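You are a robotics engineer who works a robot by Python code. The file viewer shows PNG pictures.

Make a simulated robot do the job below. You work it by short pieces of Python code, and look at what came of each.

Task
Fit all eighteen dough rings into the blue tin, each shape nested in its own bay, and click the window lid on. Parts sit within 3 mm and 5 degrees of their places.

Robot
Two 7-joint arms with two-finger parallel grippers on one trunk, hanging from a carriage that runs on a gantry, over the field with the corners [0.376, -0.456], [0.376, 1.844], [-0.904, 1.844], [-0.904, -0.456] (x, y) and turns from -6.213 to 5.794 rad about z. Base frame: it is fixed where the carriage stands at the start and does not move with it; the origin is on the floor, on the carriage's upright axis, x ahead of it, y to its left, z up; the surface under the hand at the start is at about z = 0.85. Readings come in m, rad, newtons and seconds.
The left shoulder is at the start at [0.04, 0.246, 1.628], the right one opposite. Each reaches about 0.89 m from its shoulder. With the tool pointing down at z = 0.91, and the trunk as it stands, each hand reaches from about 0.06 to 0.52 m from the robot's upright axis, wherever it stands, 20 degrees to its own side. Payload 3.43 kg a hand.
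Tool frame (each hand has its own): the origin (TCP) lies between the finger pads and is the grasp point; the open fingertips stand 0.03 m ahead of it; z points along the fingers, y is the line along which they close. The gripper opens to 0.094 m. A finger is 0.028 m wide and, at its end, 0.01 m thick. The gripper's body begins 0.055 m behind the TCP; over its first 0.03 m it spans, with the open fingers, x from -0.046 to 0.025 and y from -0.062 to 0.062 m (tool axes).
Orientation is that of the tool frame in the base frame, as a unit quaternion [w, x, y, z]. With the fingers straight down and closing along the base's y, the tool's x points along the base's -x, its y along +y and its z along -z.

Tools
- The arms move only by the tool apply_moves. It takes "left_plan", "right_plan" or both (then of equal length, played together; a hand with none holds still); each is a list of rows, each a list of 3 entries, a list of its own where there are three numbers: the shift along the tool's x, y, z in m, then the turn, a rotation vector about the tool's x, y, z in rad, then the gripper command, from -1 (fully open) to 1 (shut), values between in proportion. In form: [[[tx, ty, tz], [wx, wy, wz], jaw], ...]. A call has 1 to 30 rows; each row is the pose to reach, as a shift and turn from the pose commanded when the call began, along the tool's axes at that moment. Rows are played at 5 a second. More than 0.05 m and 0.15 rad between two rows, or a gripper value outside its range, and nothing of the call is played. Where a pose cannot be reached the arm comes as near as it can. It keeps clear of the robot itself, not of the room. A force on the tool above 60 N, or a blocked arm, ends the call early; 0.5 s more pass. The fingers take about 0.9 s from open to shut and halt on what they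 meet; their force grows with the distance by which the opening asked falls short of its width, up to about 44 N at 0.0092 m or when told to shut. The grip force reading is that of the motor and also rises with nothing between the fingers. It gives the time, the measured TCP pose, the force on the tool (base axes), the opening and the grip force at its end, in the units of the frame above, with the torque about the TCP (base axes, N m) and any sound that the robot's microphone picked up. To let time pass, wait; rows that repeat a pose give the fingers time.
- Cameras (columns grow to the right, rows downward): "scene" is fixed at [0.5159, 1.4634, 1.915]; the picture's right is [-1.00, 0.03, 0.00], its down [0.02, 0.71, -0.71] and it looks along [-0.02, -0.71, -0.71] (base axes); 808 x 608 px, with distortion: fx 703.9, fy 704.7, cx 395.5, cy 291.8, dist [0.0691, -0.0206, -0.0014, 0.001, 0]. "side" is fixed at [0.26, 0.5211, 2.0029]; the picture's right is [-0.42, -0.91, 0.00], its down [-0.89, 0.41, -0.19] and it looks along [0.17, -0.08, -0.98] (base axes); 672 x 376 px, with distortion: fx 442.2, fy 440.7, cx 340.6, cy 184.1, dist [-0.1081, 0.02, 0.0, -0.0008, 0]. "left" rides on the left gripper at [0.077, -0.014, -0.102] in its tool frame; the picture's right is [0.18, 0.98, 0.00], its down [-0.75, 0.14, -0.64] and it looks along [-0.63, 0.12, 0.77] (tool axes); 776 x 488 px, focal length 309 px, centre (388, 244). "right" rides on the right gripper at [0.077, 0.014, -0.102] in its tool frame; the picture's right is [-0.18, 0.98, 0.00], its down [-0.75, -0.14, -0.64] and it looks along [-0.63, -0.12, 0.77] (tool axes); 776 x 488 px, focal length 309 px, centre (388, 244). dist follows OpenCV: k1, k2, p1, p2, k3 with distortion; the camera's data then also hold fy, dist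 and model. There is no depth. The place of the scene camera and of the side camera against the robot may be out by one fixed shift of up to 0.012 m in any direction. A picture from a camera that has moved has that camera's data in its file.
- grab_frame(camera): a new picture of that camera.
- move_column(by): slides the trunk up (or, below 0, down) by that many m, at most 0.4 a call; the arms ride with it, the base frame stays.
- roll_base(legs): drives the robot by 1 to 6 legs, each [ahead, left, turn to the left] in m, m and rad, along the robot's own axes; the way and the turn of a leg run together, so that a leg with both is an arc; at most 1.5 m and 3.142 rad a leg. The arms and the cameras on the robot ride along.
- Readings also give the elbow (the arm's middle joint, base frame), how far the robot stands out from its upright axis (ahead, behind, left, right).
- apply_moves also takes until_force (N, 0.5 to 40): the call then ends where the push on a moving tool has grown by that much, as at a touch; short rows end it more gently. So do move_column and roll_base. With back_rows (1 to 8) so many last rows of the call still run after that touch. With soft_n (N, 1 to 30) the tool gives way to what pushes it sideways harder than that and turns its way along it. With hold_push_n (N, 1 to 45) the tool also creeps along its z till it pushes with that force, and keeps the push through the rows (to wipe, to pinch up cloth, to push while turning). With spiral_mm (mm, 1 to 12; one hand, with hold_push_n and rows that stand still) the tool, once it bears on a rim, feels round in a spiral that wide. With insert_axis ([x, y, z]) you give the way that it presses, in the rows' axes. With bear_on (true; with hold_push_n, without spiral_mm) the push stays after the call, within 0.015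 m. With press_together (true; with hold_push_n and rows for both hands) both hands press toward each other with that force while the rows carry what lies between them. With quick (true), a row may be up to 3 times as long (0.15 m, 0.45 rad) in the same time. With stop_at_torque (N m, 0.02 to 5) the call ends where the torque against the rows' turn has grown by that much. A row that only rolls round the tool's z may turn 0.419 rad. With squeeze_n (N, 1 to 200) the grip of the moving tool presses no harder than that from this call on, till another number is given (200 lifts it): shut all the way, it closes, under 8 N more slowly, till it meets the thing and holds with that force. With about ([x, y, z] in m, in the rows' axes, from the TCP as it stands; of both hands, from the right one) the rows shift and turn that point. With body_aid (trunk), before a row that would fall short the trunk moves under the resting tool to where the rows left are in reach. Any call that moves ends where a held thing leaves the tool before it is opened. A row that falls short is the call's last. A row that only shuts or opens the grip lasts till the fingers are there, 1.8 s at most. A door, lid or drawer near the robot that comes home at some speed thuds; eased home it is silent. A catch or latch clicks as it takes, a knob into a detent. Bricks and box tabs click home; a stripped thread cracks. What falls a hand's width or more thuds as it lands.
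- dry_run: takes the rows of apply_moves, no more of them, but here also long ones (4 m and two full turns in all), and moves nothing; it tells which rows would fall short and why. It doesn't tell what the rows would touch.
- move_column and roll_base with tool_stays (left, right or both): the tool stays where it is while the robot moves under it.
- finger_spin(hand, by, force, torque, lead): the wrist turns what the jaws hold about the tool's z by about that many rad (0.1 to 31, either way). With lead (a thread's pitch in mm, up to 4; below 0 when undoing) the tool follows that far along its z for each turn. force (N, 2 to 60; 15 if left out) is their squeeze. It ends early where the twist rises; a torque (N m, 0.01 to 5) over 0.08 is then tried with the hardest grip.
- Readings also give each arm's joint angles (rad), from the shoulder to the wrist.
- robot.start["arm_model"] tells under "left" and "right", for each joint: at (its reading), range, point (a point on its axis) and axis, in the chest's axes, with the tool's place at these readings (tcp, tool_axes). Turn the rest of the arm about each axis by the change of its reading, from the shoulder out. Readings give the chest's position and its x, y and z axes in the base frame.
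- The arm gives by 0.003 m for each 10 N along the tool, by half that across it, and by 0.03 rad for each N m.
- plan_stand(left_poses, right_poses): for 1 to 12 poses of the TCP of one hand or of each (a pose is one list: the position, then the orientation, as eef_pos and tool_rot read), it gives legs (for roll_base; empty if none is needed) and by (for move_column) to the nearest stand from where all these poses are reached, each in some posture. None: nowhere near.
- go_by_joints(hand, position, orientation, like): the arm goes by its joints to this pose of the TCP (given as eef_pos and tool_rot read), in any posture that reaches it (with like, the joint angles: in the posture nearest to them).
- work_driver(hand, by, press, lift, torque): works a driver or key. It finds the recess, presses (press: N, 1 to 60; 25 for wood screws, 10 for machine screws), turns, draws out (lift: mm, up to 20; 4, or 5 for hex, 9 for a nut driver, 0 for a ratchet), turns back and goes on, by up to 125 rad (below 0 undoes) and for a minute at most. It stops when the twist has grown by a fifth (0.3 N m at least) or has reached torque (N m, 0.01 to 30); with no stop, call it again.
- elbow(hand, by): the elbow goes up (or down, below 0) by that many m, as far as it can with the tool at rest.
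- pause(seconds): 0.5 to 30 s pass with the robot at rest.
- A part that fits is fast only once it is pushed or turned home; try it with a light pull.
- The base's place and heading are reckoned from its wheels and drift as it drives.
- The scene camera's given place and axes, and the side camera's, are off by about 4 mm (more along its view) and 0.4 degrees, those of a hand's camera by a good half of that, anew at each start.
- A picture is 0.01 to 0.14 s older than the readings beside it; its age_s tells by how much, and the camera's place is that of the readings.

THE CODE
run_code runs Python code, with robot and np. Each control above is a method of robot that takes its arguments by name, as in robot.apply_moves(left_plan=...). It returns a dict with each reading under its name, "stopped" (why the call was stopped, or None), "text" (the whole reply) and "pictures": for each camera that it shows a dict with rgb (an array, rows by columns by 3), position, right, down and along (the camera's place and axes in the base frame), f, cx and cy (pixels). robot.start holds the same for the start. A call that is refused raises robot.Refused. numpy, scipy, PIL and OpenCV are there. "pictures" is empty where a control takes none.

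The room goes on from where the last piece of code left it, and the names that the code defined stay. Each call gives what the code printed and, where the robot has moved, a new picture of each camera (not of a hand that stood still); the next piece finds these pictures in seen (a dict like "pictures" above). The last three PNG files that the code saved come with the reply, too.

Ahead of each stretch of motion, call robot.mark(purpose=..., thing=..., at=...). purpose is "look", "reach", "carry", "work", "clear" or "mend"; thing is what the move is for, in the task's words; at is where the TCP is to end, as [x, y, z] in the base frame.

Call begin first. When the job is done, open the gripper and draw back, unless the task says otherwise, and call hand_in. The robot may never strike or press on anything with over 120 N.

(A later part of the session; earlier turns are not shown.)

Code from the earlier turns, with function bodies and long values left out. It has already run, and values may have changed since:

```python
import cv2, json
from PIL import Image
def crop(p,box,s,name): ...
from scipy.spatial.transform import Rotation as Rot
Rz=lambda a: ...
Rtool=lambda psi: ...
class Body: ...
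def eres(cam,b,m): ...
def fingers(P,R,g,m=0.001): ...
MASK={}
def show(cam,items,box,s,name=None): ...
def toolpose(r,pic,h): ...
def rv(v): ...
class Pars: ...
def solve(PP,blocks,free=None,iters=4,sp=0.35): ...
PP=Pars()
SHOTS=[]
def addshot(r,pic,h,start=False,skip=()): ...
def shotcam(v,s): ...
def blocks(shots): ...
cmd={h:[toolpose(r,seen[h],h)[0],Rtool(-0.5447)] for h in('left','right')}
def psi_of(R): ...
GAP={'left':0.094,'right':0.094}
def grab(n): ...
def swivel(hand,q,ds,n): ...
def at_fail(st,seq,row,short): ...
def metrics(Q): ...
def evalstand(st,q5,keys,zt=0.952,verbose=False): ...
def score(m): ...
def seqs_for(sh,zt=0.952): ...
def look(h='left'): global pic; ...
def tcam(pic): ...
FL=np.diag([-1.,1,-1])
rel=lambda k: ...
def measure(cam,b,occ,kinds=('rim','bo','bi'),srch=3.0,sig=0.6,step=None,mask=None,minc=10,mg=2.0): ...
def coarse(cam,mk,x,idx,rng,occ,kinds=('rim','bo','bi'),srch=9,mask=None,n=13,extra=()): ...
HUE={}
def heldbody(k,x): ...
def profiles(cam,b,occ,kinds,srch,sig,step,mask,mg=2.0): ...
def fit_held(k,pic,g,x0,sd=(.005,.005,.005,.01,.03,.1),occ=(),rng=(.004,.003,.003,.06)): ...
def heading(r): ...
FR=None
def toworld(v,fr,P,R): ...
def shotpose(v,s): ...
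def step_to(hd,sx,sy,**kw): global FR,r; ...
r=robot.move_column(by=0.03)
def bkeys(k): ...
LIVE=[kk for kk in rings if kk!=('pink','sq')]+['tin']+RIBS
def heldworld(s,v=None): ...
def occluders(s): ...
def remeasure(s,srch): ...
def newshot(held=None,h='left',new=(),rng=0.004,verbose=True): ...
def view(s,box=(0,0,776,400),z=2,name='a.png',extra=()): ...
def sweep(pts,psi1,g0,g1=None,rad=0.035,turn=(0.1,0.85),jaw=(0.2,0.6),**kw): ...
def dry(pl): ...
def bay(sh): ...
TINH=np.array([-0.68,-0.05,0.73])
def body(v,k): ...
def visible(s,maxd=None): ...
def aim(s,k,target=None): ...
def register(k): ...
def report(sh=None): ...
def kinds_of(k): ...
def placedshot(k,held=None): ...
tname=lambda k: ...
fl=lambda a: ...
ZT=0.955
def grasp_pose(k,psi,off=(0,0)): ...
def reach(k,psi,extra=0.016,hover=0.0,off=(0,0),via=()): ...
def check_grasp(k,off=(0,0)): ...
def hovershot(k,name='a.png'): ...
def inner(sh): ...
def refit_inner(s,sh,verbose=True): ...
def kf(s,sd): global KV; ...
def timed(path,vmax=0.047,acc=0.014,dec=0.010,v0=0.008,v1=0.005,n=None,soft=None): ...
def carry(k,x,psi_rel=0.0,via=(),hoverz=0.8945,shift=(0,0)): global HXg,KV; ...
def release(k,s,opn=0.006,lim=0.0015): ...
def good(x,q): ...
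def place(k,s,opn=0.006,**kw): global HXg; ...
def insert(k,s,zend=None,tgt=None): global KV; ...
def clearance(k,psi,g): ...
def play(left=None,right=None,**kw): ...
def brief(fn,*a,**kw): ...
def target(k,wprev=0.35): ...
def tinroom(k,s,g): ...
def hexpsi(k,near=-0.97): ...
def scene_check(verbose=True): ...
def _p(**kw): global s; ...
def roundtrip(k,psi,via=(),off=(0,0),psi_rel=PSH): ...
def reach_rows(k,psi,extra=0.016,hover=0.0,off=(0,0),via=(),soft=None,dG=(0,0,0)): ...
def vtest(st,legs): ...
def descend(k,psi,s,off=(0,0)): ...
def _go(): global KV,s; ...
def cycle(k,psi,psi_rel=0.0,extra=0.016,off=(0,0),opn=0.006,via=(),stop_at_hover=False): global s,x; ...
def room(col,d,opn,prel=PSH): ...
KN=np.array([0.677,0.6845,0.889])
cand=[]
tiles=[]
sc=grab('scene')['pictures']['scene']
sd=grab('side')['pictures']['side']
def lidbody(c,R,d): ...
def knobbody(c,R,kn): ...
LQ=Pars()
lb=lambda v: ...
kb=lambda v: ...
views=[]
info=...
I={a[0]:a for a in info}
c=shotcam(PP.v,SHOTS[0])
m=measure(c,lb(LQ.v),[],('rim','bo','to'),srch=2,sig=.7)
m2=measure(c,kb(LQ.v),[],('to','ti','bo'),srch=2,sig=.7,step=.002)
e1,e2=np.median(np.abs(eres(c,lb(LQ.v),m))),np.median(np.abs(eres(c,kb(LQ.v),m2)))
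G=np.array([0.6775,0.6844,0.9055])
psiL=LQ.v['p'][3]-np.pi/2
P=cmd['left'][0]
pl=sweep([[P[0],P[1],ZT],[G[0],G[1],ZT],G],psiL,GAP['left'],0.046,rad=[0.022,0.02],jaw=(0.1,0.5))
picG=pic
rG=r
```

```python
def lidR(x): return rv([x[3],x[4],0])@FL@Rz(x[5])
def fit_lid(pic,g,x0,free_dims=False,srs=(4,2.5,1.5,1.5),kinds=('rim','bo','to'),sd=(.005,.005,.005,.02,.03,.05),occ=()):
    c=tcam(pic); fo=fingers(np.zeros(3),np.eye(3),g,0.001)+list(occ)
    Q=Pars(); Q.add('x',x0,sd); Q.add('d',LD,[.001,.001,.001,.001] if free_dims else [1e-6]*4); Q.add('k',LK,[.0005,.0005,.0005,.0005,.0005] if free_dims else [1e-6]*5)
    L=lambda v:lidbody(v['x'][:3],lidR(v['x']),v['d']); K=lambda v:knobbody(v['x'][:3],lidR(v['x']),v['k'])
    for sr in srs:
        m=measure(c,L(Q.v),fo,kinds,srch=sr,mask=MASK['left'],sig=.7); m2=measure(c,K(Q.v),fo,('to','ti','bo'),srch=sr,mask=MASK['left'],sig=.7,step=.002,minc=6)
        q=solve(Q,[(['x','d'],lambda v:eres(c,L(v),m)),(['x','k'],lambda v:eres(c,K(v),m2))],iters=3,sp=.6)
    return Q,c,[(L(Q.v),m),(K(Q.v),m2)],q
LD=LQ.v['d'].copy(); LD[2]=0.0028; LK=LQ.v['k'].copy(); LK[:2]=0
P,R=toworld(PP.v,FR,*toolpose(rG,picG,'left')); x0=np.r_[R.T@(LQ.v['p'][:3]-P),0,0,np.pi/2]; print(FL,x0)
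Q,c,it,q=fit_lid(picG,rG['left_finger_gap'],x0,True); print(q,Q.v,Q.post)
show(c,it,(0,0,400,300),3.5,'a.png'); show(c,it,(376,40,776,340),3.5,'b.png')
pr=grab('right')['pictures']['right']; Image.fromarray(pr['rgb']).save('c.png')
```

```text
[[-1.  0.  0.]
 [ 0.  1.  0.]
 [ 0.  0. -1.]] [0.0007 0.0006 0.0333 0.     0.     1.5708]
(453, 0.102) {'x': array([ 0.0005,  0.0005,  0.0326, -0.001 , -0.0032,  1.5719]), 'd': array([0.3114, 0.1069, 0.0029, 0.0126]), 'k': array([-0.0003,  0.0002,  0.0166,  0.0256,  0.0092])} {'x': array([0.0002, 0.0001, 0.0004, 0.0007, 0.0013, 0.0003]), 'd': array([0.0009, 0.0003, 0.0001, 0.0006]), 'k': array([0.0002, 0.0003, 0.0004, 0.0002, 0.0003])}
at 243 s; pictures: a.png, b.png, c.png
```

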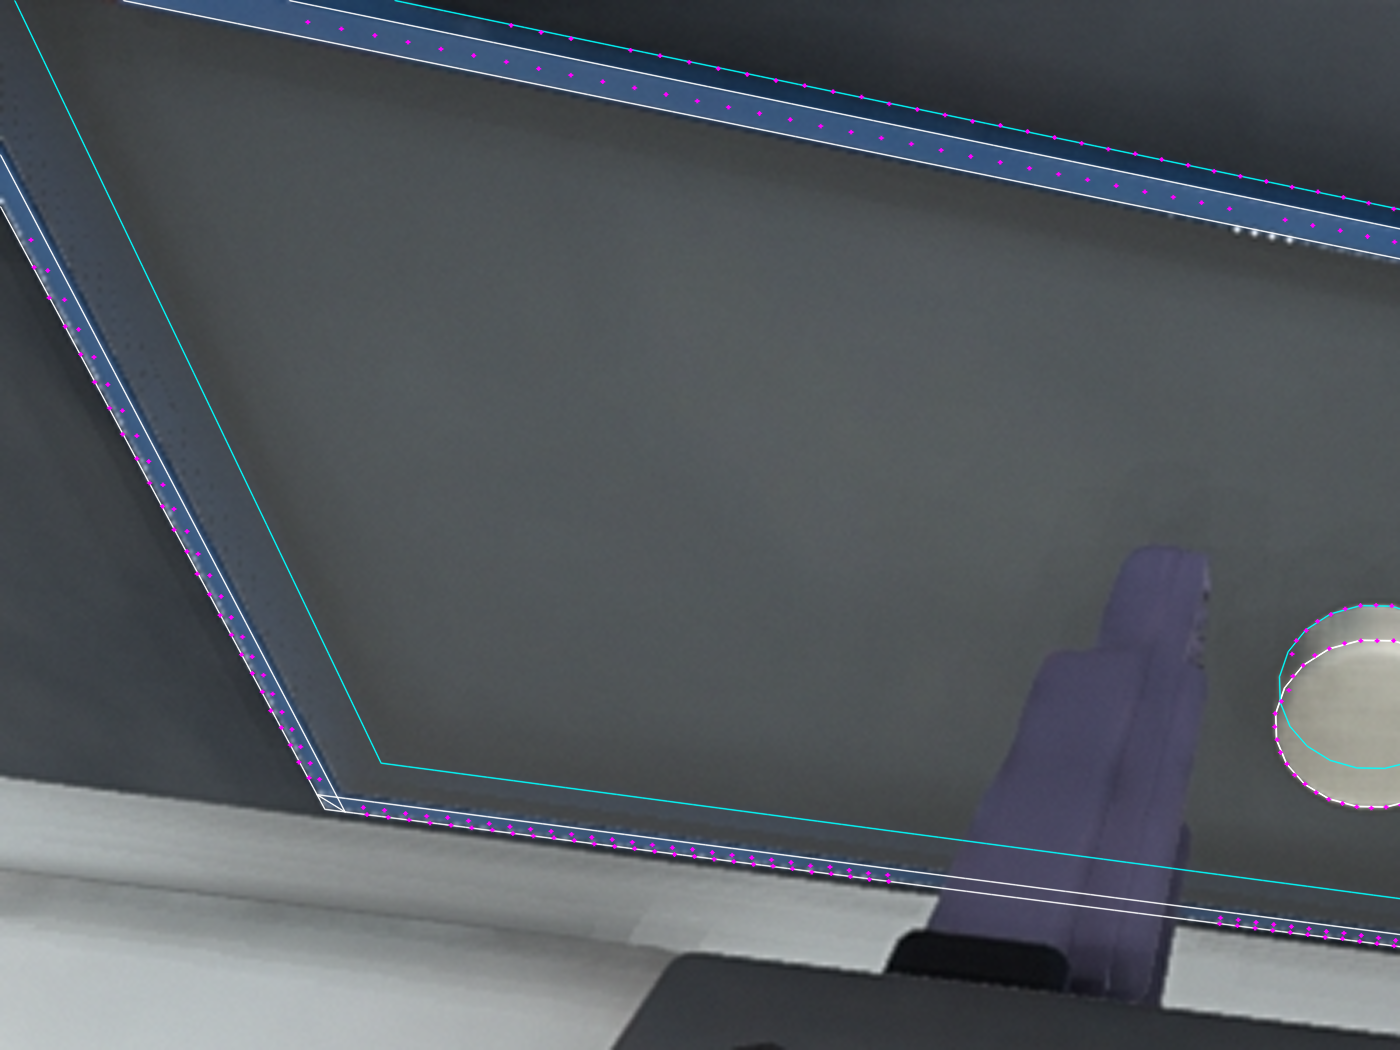

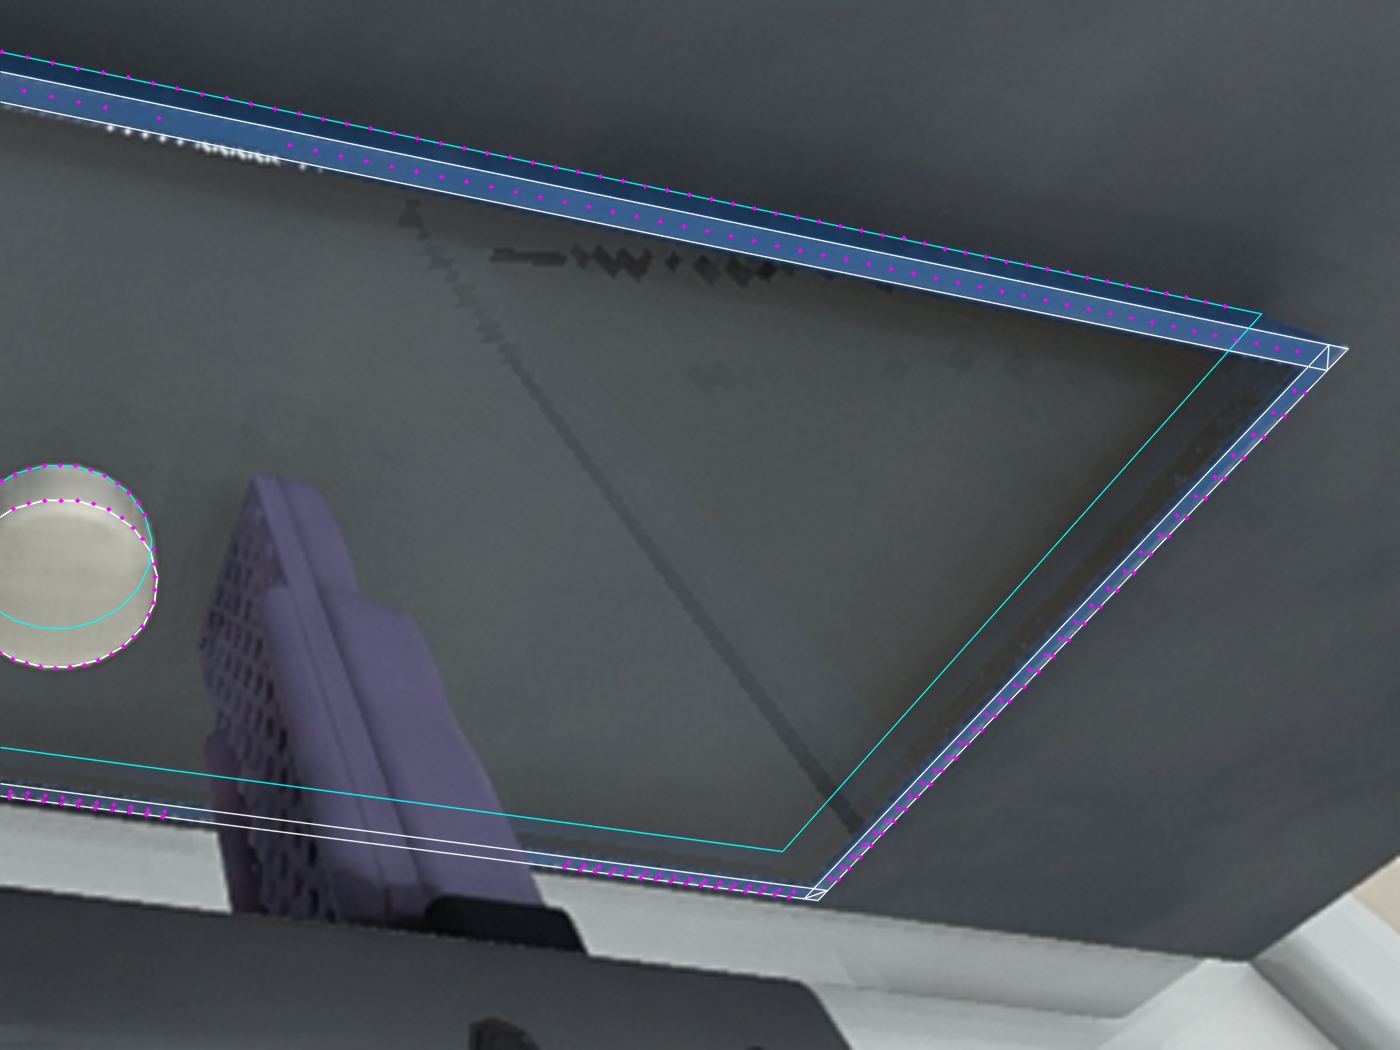

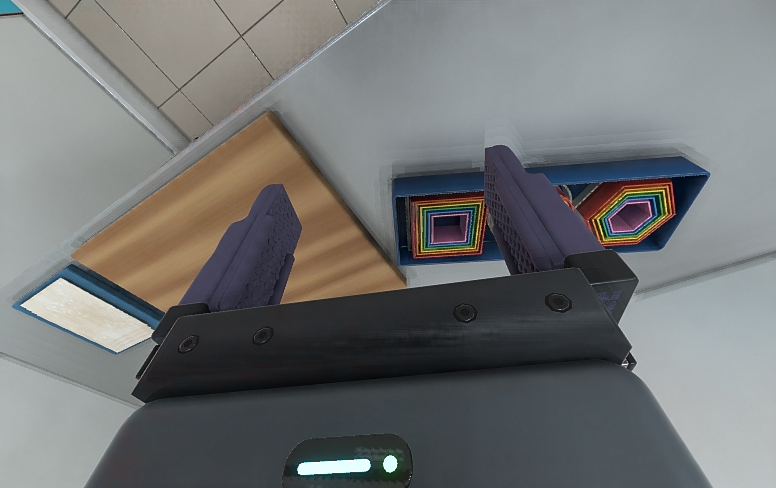

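```python
LD=Q.v['d'].copy(); LK=Q.v['k'].copy(); XG=Q.v['x'].copy()
sR=newshot(h='right'); cR=shotcam(PP.v,sR)
for kk,m in sR['m'].items():
    if kk!='tin' and len(kk)==3:
        Qr=Pars(); Qr.add('d',[0,0,0],[.003,.003,.05]); b=body(PP.v,kk)
        def mkb(v):
            return Body(b.shape,b.c+[v['d'][0],v['d'][1],0],Rz(v['d'][2])@b.R,b.w,b.t,b.h)
        solve(Qr,[(['d'],lambda v:eres(cR,mkb(v),m))],iters=2); print(kk,len(m),'shift mm',(Qr.v['d'][:2]*1000).round(2),'deg',np.degrees(Qr.v['d'][2]).round(2))
view(sR,(380,140,720,280),4.2,'a.png'); crop(pr,(380,140,720,280),4.2,'b.png')
crop(grab('side')['pictures']['side'],(365,80,500,140),10,'c.png'); report()
```

```text
shot88 coarse [ 0.     -0.0005  0.    ] 0.4 (973, 0.182) d [ 0.0005 -0.0009 -0.     -0.0004  0.0011  0.0022] {'tin': 207, 'pinsq': 84, 'blusq': 50, 'gresq': 89, 'yelsq': 72, 'orasq': 84, 'redsq': 96, 'pinhex': 49, 'bluhex': 31, 'grehex': 37, 'yelhex': 51, 'orahex': 44, 'redhex': 79}
('pink', 'sq', 'in') 84 shift mm [0.16 0.08] deg -0.04
('blue', 'sq', 'in') 50 shift mm [-0.19  0.04] deg -0.11
('green', 'sq', 'in') 89 shift mm [0.45 0.45] deg -0.05
('yellow', 'sq', 'in') 72 shift mm [-0.18 -0.04] deg -0.43
('orange', 'sq', 'in') 84 shift mm [-0.22 -0.13] deg -0.39
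('red', 'sq', 'in') 96 shift mm [-0.11 -0.15] deg -0.09
('pink', 'hex', 'in') 49 shift mm [0.05 0.09] deg 0.05
('blue', 'hex', 'in') 31 shift mm [ 0.09 -0.  ] deg -0.03
('green', 'hex', 'in') 37 shift mm [0.09 0.03] deg 0.05
('yellow', 'hex', 'in') 51 shift mm [0.11 0.07] deg 0.2
('orange', 'hex', 'in') 44 shift mm [-0.25 -0.12] deg -0.13
('red', 'hex', 'in') 79 shift mm [ 0.16 -0.01] deg -0.08
   pink sq off (along, across) mm [0.5 0.2] turn 0.0 dz 0.0
   blue sq off (along, across) mm [0.4 0.3] turn 0.1 dz 0.1
   green sq off (along, across) mm [-0.3  0.5] turn -0.2 dz -0.2
   yellow sq off (along, across) mm [0.6 0.4] turn 0.3 dz 0.1
   orange sq off (along, across) mm [0.3 0.6] turn 0.1 dz 0.2
   red sq off (along, across) mm [ 0.  -0.4] turn 0.1 dz 0.3
   pink rd off (along, across) mm [ 0.5 -0.4] turn 0.0 dz -0.2
   blue rd off (along, across) mm [1.1 0.2] turn 0.0 dz -0.1
   green rd off (along, across) mm [ 0.3 -0. ] turn 0.0 dz -0.1
   yellow rd off (along, across) mm [0.6 0.3] turn 0.0 dz -0.1
   orange rd off (along, across) mm [ 0.1 -0.1] turn 0.0 dz -0.1
   red rd off (along, across) mm [ 0.4 -0.7] turn 0.0 dz -0.1
   pink hex off (along, across) mm [-0.9 -0.3] turn 0.2 dz -0.2
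   blue hex off (along, across) mm [-0.1  0. ] turn 0.2 dz -0.1
   green hex off (along, across) mm [1.1 0.1] turn -0.1 dz -0.2
   yellow hex off (along, across) mm [0.7 0.2] turn -0.0 dz -0.2
   orange hex off (along, across) mm [0.5 0.1] turn 0.3 dz -0.1
   red hex off (along, across) mm [-0.6  0.3] turn 0.0 dz -0.0
at 243 s; pictures: a.png, b.png, c.png
```

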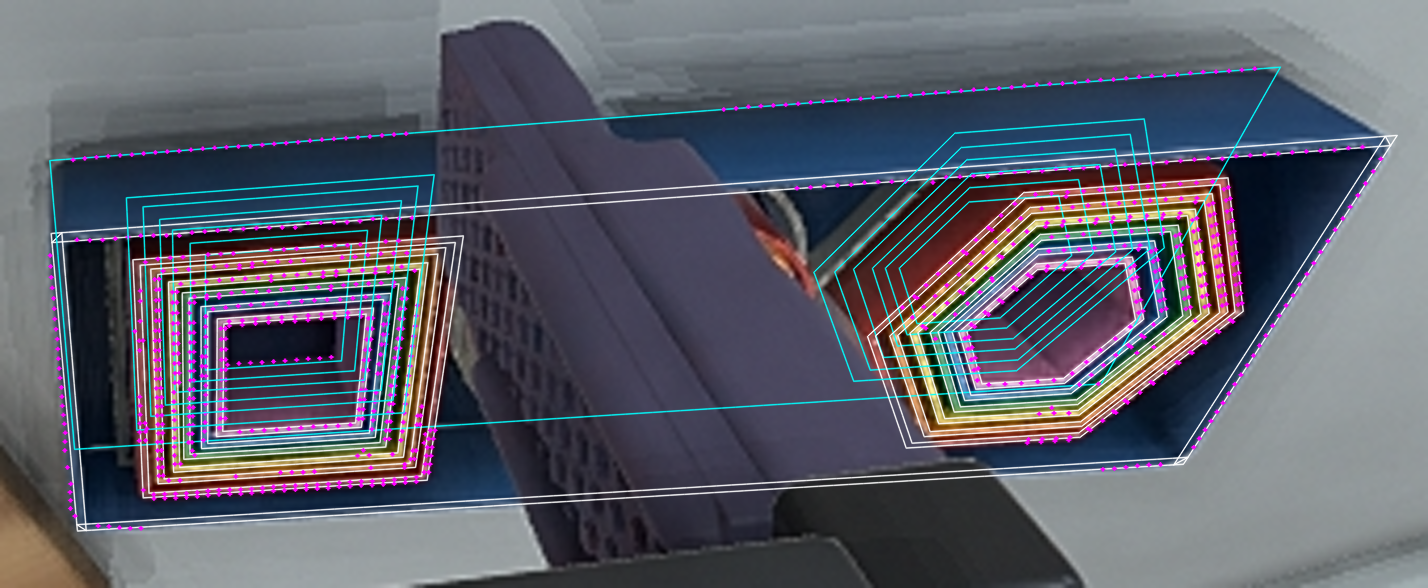

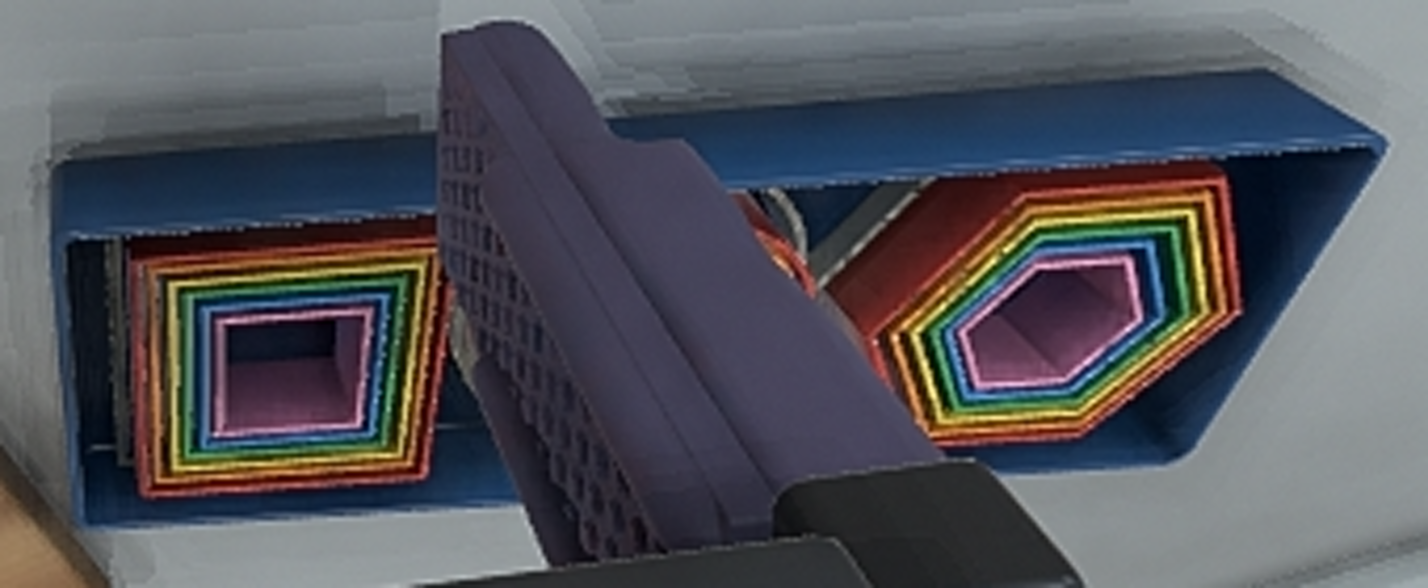

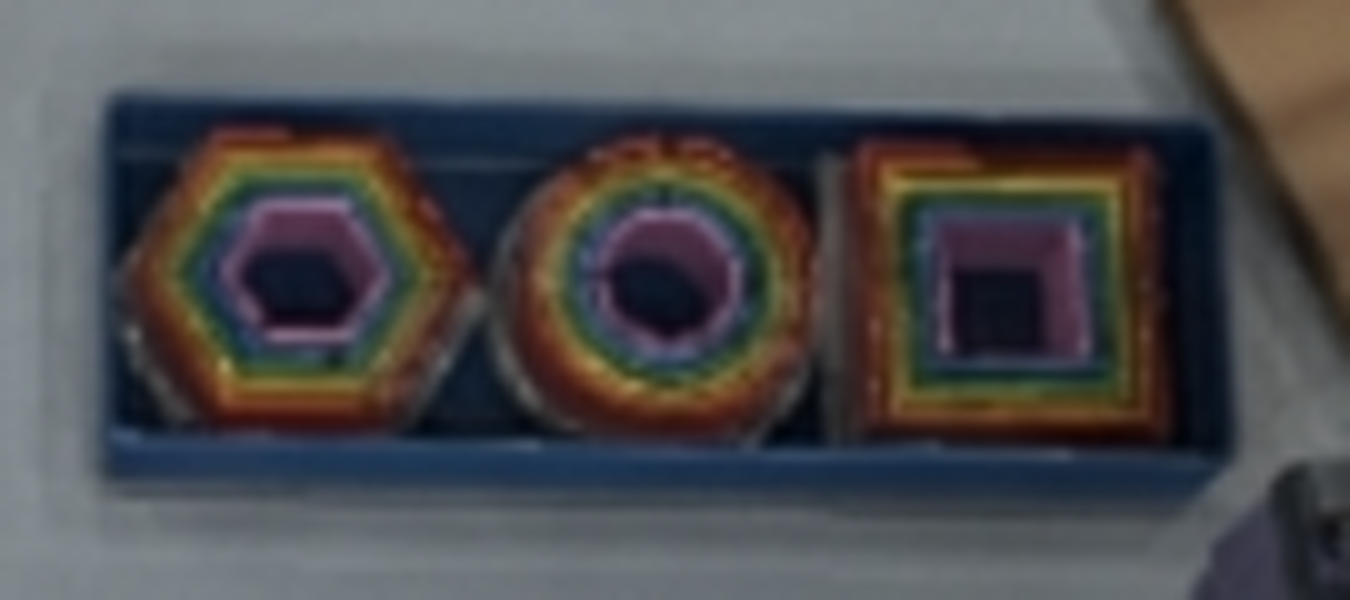

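```python
TN=PP.v['tin']; psiT=TN[3]-np.pi/2; gL=0.018
P,R=cmd['left']; hb=XG[2]+LD[3]   # skirt's lower edge below the TCP
H_=np.r_[TN[:2]-(Rtool(psiT)@[XG[0],0,0])[:2],TN[2]+0.005+hb]; zt=0.925+hb
pl=[(P,R,gL)]+sweep([[P[0],P[1],zt],[H_[0],H_[1],zt],H_],psiT,gL,rad=[0.03,0.015],turn=(0.1,0.8),soft=0.4,vmax=0.042,acc=0.010,dec=0.008); dry(pl)
print(np.array([np.r_[p,np.degrees(psi_of(R)),g] for p,R,g in pl]).round(4))
robot.mark(purpose="carry",thing="window lid",at=fl(H_-[0,0,0.015]))
play(left=pl); picH=pic; rH=r
```

```text
[[  0.6775   0.6844   0.9055  -0.0654   0.018 ]
 [  0.6775   0.6844   0.9182  -0.0654   0.018 ]
 [  0.6775   0.6844   0.9405  -0.0654   0.018 ]
 [  0.6734   0.6679   0.9651  -0.0654   0.018 ]
 [  0.6638   0.6295   0.9701  -0.0654   0.018 ]
 [  0.6538   0.5896   0.9701  -0.7429   0.018 ]
 [  0.6438   0.5496   0.9701  -2.6869   0.018 ]
 [  0.6338   0.5096   0.9701  -5.5804   0.018 ]
 [  0.6238   0.4696   0.9701  -9.105    0.018 ]
 [  0.6138   0.4296   0.9701 -12.9424   0.018 ]
 [  0.6038   0.3896   0.9701 -16.7743   0.018 ]
 [  0.5938   0.3496   0.9701 -20.2822   0.018 ]
 [  0.5838   0.3096   0.9701 -23.148    0.018 ]
 [  0.5738   0.2697   0.9701 -25.0531   0.018 ]
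 [  0.5638   0.2297   0.9701 -25.6838   0.018 ]
 [  0.554    0.1901   0.9701 -25.6838   0.018 ]
 [  0.5458   0.1574   0.9701 -25.6838   0.018 ]
 [  0.5402   0.135    0.9701 -25.6838   0.018 ]
 [  0.5371   0.1227   0.9628 -25.6838   0.018 ]
 [  0.5365   0.1201   0.9526 -25.6838   0.018 ]
 [  0.5364   0.1197   0.9455 -25.6838   0.018 ]
 [  0.5364   0.1197   0.9407 -25.6838   0.018 ]]
left 22 rows t 249.5 P [0.5363 0.1208 0.9412] err mm [-0.   1.   0.5] mrad [-1.3 -2.5  4.2] gap 0.0246 grip 26.7 F [0.3, -0.7, -1.6] q [0.623, -0.244, -0.374, 0.721, -0.143, -1.379, 0.489]
at 249 s; pictures: scene, left, side
```

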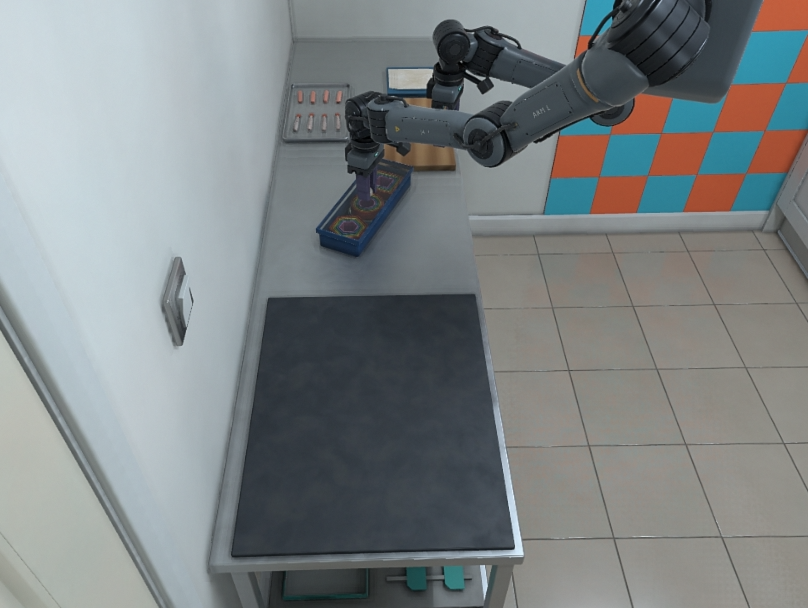

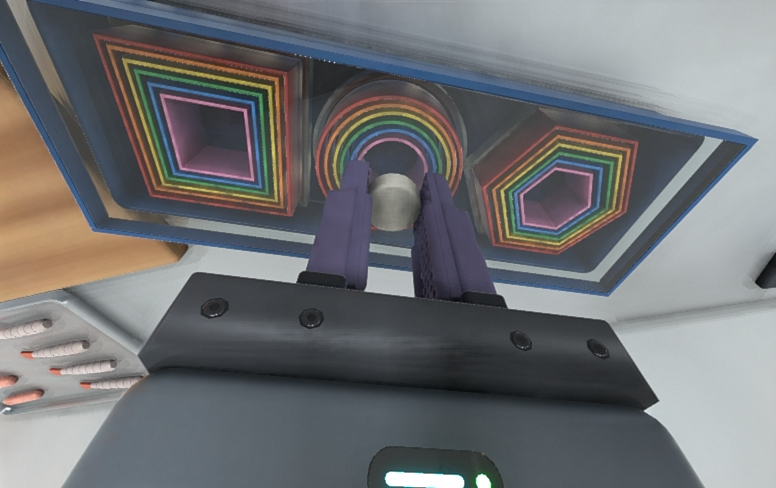

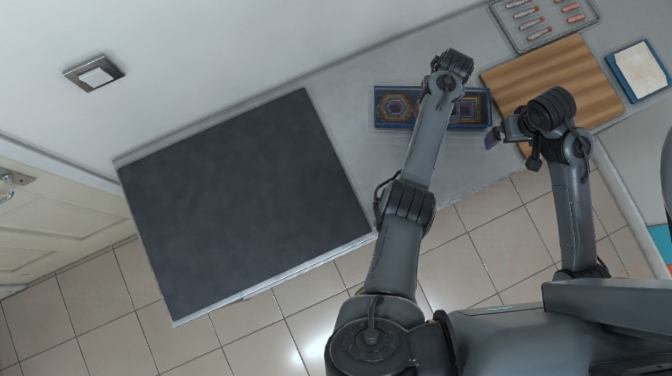

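```python
def lidshot(x0,pc=None):
    pc=look('left') if pc is None else pc
    Q,c,it,q=fit_lid(pc,r['left_finger_gap'],x0,srs=(3,2,1.5,1.5)); x=Q.v['x'].copy()
    s=addshot(r,pc,'left'); s['fr']=FR; s['keys']+=[FR]; s['live']=list(LIVE); s['held']=None
    PP.sd[s['key']][:]=[.001]*3+[.003]*3
    for sr in(3,2,1.5):
        P,R=shotpose(PP.v,s); L=lidbody(P+R@x[:3],R@lidR(x),LD); K=knobbody(L.c,L.R,LK)
        s['occ']=[L,Body('box',K.c,K.R,(0.028,0.028),None,0.016)]
        remeasure(s,sr); q2=solve(PP,blocks([s]),[s['key']],iters=3)
    P,R=shotpose(PP.v,s); L=lidbody(P+R@x[:3],R@lidR(x),LD); t=body(PP.v,'tin')
    low=L.c-L.R[:,2]*LD[3]; e=t.R.T@(low-t.c); er=Rot.from_matrix(t.R.T@L.R).as_rotvec()
    print('lid in hand',x,q,'| tin fit',q2,PP.v[s['key']],{(k if k=='tin' else k[0][:3]+k[1]):len(m) for k,m in s['m'].items()})
    print('skirt edge vs rim (along, across, up) mm',(e*1000).round(2),'rot mrad (about long, about cross, yaw)',(er*1000).round(1))
    print('stop error mm',((P-cmd['left'][0])*1000).round(2),'mrad',(Rot.from_matrix(R@cmd['left'][1].T).as_rotvec()*1000).round(1))
    s.update(x=x,L=L,e=e,er=er,lm=it[0][1]); return s
s=lidshot(XG,picH)
view(s,(0,0,400,300),3.5,'a.png',extra=[(s['L'],s['lm'])]); view(s,(376,40,776,340),3.5,'b.png',extra=[(s['L'],s['lm'])])
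print(PP.v['tin'],body(PP.v,'tin').w,body(PP.v,'tin').t,LD)
pr=grab('right')['pictures']['right']; crop(pr,(370,120,730,290),4,'c.png')
```

```text
lid in hand [ 0.      0.0004  0.033   0.0015 -0.0014  1.5718] (206, 0.106) | tin fit (2175, 0.143) [-0.0004 -0.0002 -0.0006 -0.0007 -0.0011  0.0017] {'tin': 225, 'ribsq': 23, 'ribrd': 27, 'pinsq': 89, 'blusq': 112, 'gresq': 136, 'yelsq': 152, 'orasq': 175, 'redsq': 198, 'pinrd': 30, 'blurd': 40, 'grerd': 50, 'yelrd': 66, 'orard': 78, 'redrd': 61, 'pinhex': 73, 'bluhex': 96, 'grehex': 101, 'yelhex': 132, 'orahex': 143, 'redhex': 168}
skirt edge vs rim (along, across, up) mm [1.   0.11 4.47] rot mrad (about long, about cross, yaw) [-5.5  1.7  6.9]
stop error mm [-0.4   0.85 -0.06] mrad [-2.  -3.6  5.9]
[0.536  0.1199 0.8906 1.1225] (np.float64(0.30286484907306077), np.float64(0.09866612253761235)) 0.0025165949266249157 [0.3114 0.1069 0.0029 0.0126]
at 249 s; pictures: a.png, b.png, c.png
```

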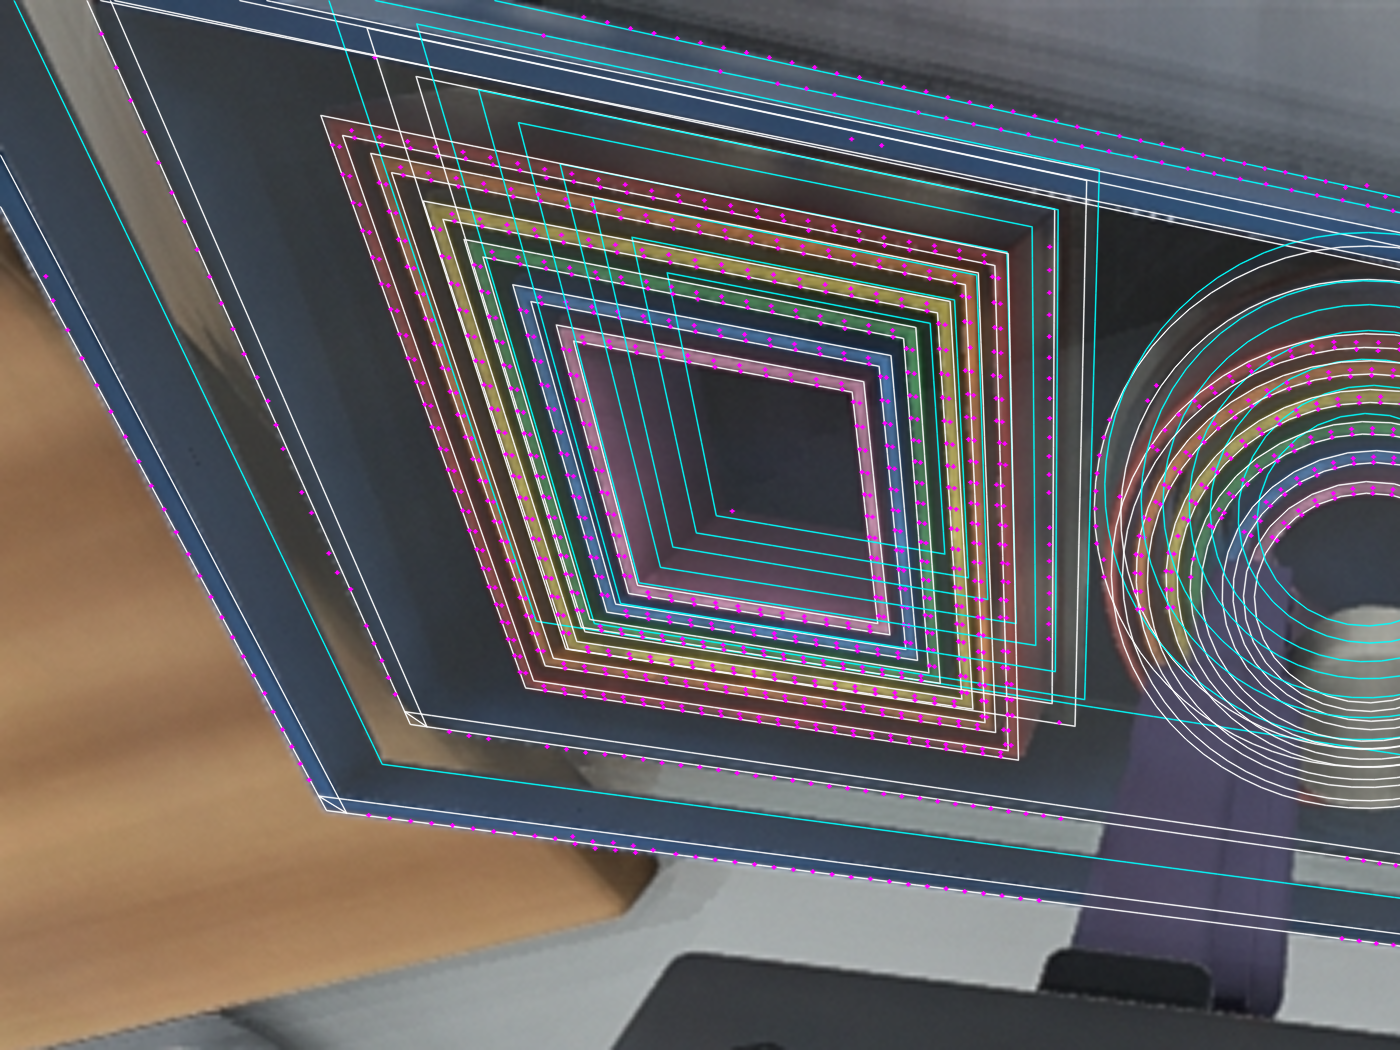

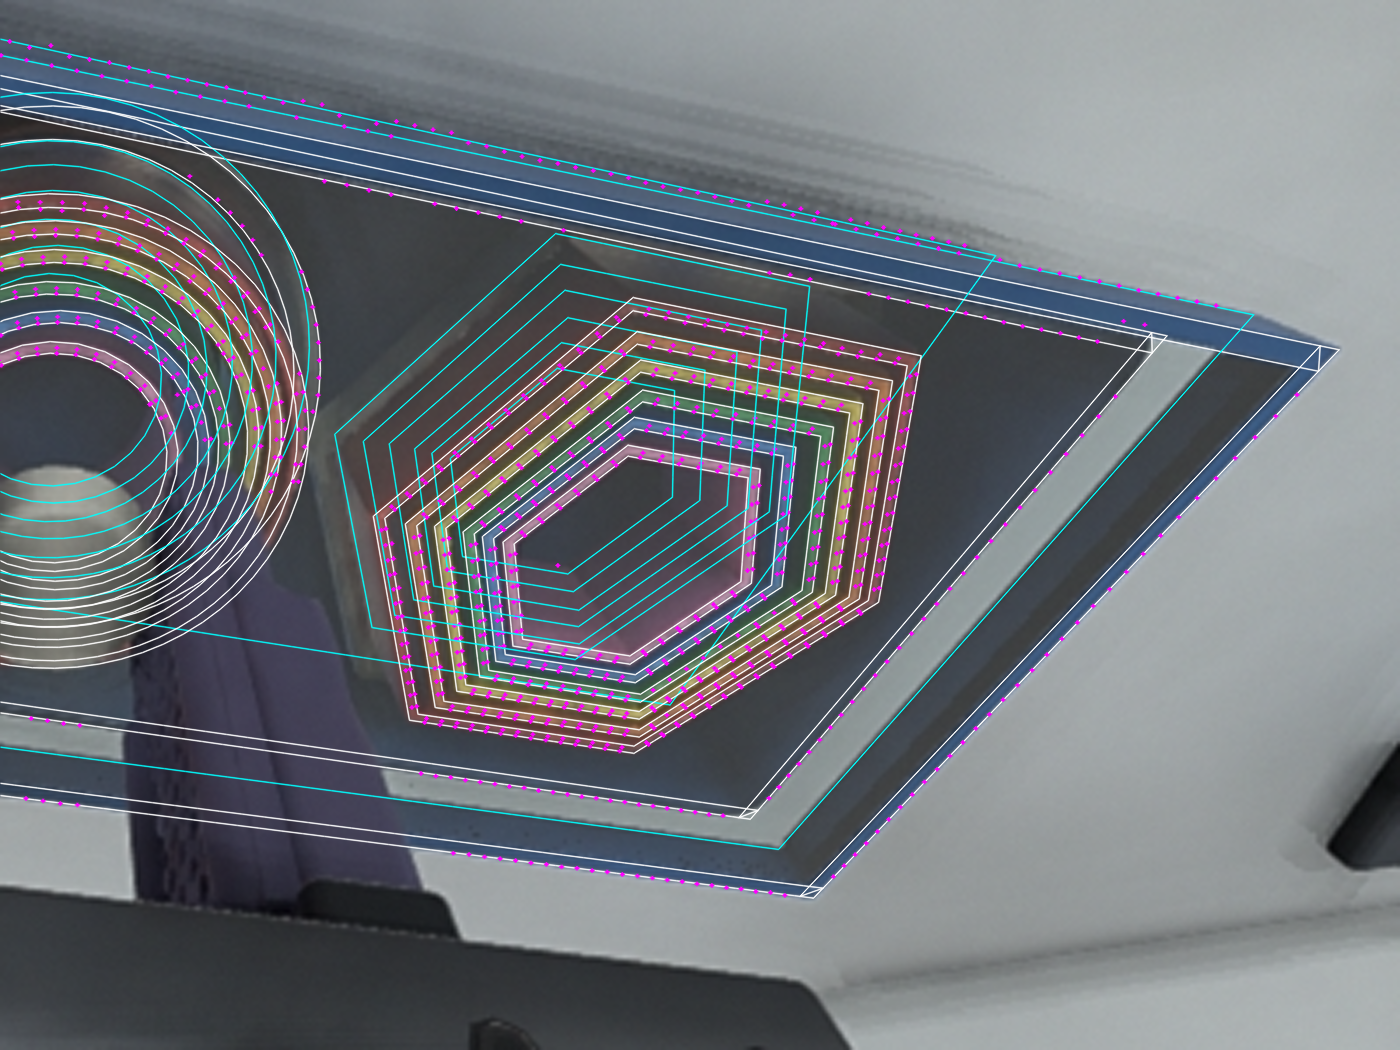

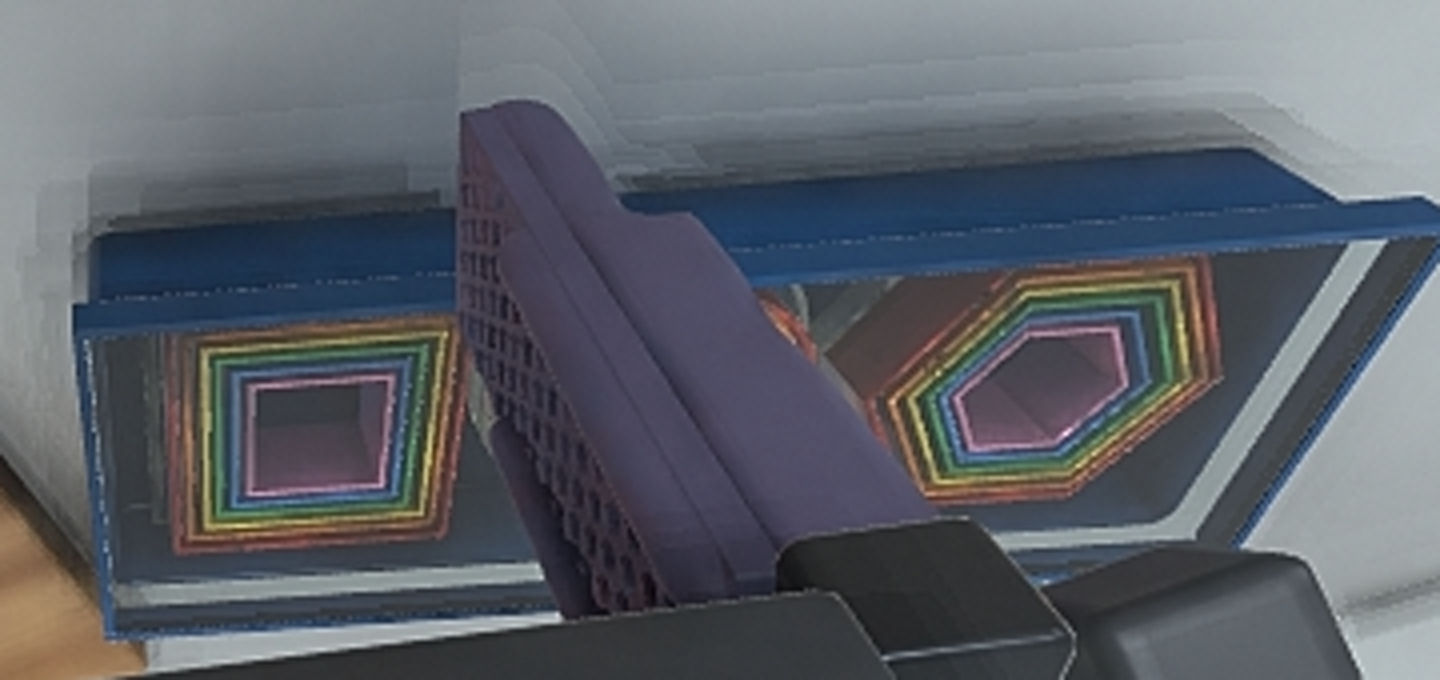

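```python
Pc,Rc=cmd['left']; t=body(PP.v,'tin')
dxy=-(t.R@[0.0007,-0.00025,0]); R2=Rz(-0.0035)@Rc
dz=[0.0015,0.003,0.005,0.007,0.009,0.011,0.013,0.0145,0.016]
pl=[(Pc+dxy*min(1,(i+1)/1.5)-[0,0,z],R2,gL) for i,z in enumerate(dz)]
robot.mark(purpose="carry",thing="window lid",at=fl(pl[-1][0]))
play(left=pl,until_force=4); print(r['text'])
s=lidshot(s['x'],pic)
view(s,(0,0,400,300),3.5,'a.png',extra=[(s['L'],s['lm'])]); view(s,(376,40,776,340),3.5,'b.png',extra=[(s['L'],s['lm'])])
pr=grab('right')['pictures']['right']; crop(pr,(370,120,730,290),4,'c.png')
```

```text
left 9 rows t 251.7 P [0.5356 0.1194 0.9297] err mm [-0.2  0.2  5. ] mrad [-0.8 -1.4 -0.5] gap 0.0246 grip 26.7 F [1.5, 1.2, -0.3] q [0.642, -0.253, -0.377, 0.653, -0.138, -1.332, 0.48]
STOPPED stopped in row 9 (left hand): the force on the tool changed by as much as was asked; the commanded pose now lies on the row's line, as far along as the tool got
  text: ["stopped in row 9 (left hand): the force on the tool changed by as much as was asked; the commanded pose now lies on the row's line, as far along as the tool got"]
time: 251.7
left_eef_pos: [0.5366, 0.1202, 0.9301]
left_tool_rot: [0.0, 0.224, 0.975, 0.0]
left_wrist_force: [1.5, 1.2, -0.3]
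left_torque: [0.03, -0.05, 0.02]
left_finger_gap: 0.0246
left_grip_force: 26.7
left_joint angles: [0.642, -0.253, -0.377, 0.653, -0.138, -1.332, 0.48]
left_elbow: [0.3019, 0.3686, 1.2321]
right_eef_pos: [0.3531, 0.043, 1.0529]
right_tool_rot: [0.0, 0.172, 0.985, 0.0]
right_wrist_force: [-0.3, -0.8, 0.6]
right_torque: [-0.01, 0.02, 0.01]
right_finger_gap: 0.094
right_grip_force: 0.1
right_joint angles: [0.023, -0.141, -0.113, 1.895, -0.37, -1.958, 0.464]
right_elbow: [0.0127, 0.1087, 1.1454]
left joints allow a turn about the tool's z of: [4.189, -0.524]
trunk travel left (down, up): [-0.63, 0.151]
robot x, y, heading: [0.0109, 0.3168, -0.349]
stands out: [0.618, 0.094, 0.316, 0.311]
chest position: [0.0088, 0.3166, 1.4784]
chest axes: [[0.9398, -0.3416, 0.0001], [0.3416, 0.9398, 0.0002], [-0.0002, -0.0001, 1.0]]
stopped in row 9 (left hand): the force on the tool changed by as much as was asked; the commanded pose now lies on the row's line, as far along as the tool got
lid in hand [0.0004 0.0004 0.0326 0.0037 0.0041 1.5701] (210, 0.119) | tin fit (2132, 0.136) [ 0.0001  0.0001 -0.0002 -0.0016 -0.0033  0.0014] {'tin': 209, 'ribsq': 23, 'ribrd': 27, 'pinsq': 88, 'blusq': 112, 'gresq': 136, 'yelsq': 152, 'orasq': 176, 'redsq': 198, 'pinrd': 18, 'blurd': 33, 'grerd': 38, 'yelrd': 62, 'orard': 82, 'redrd': 61, 'pinhex': 72, 'bluhex': 96, 'grehex': 106, 'yelhex': 132, 'orahex': 143, 'redhex': 168}
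skirt edge vs rim (along, across, up) mm [-0.18  0.31 -6.23] rot mrad (about long, about cross, yaw) [-1.1  3.8 -3.3]
stop error mm [ 0.07  0.12 -0.19] mrad [-2.4 -4.6  0.9]
at 252 s; pictures: scene, left, side, a.png, b.png, c.png
```

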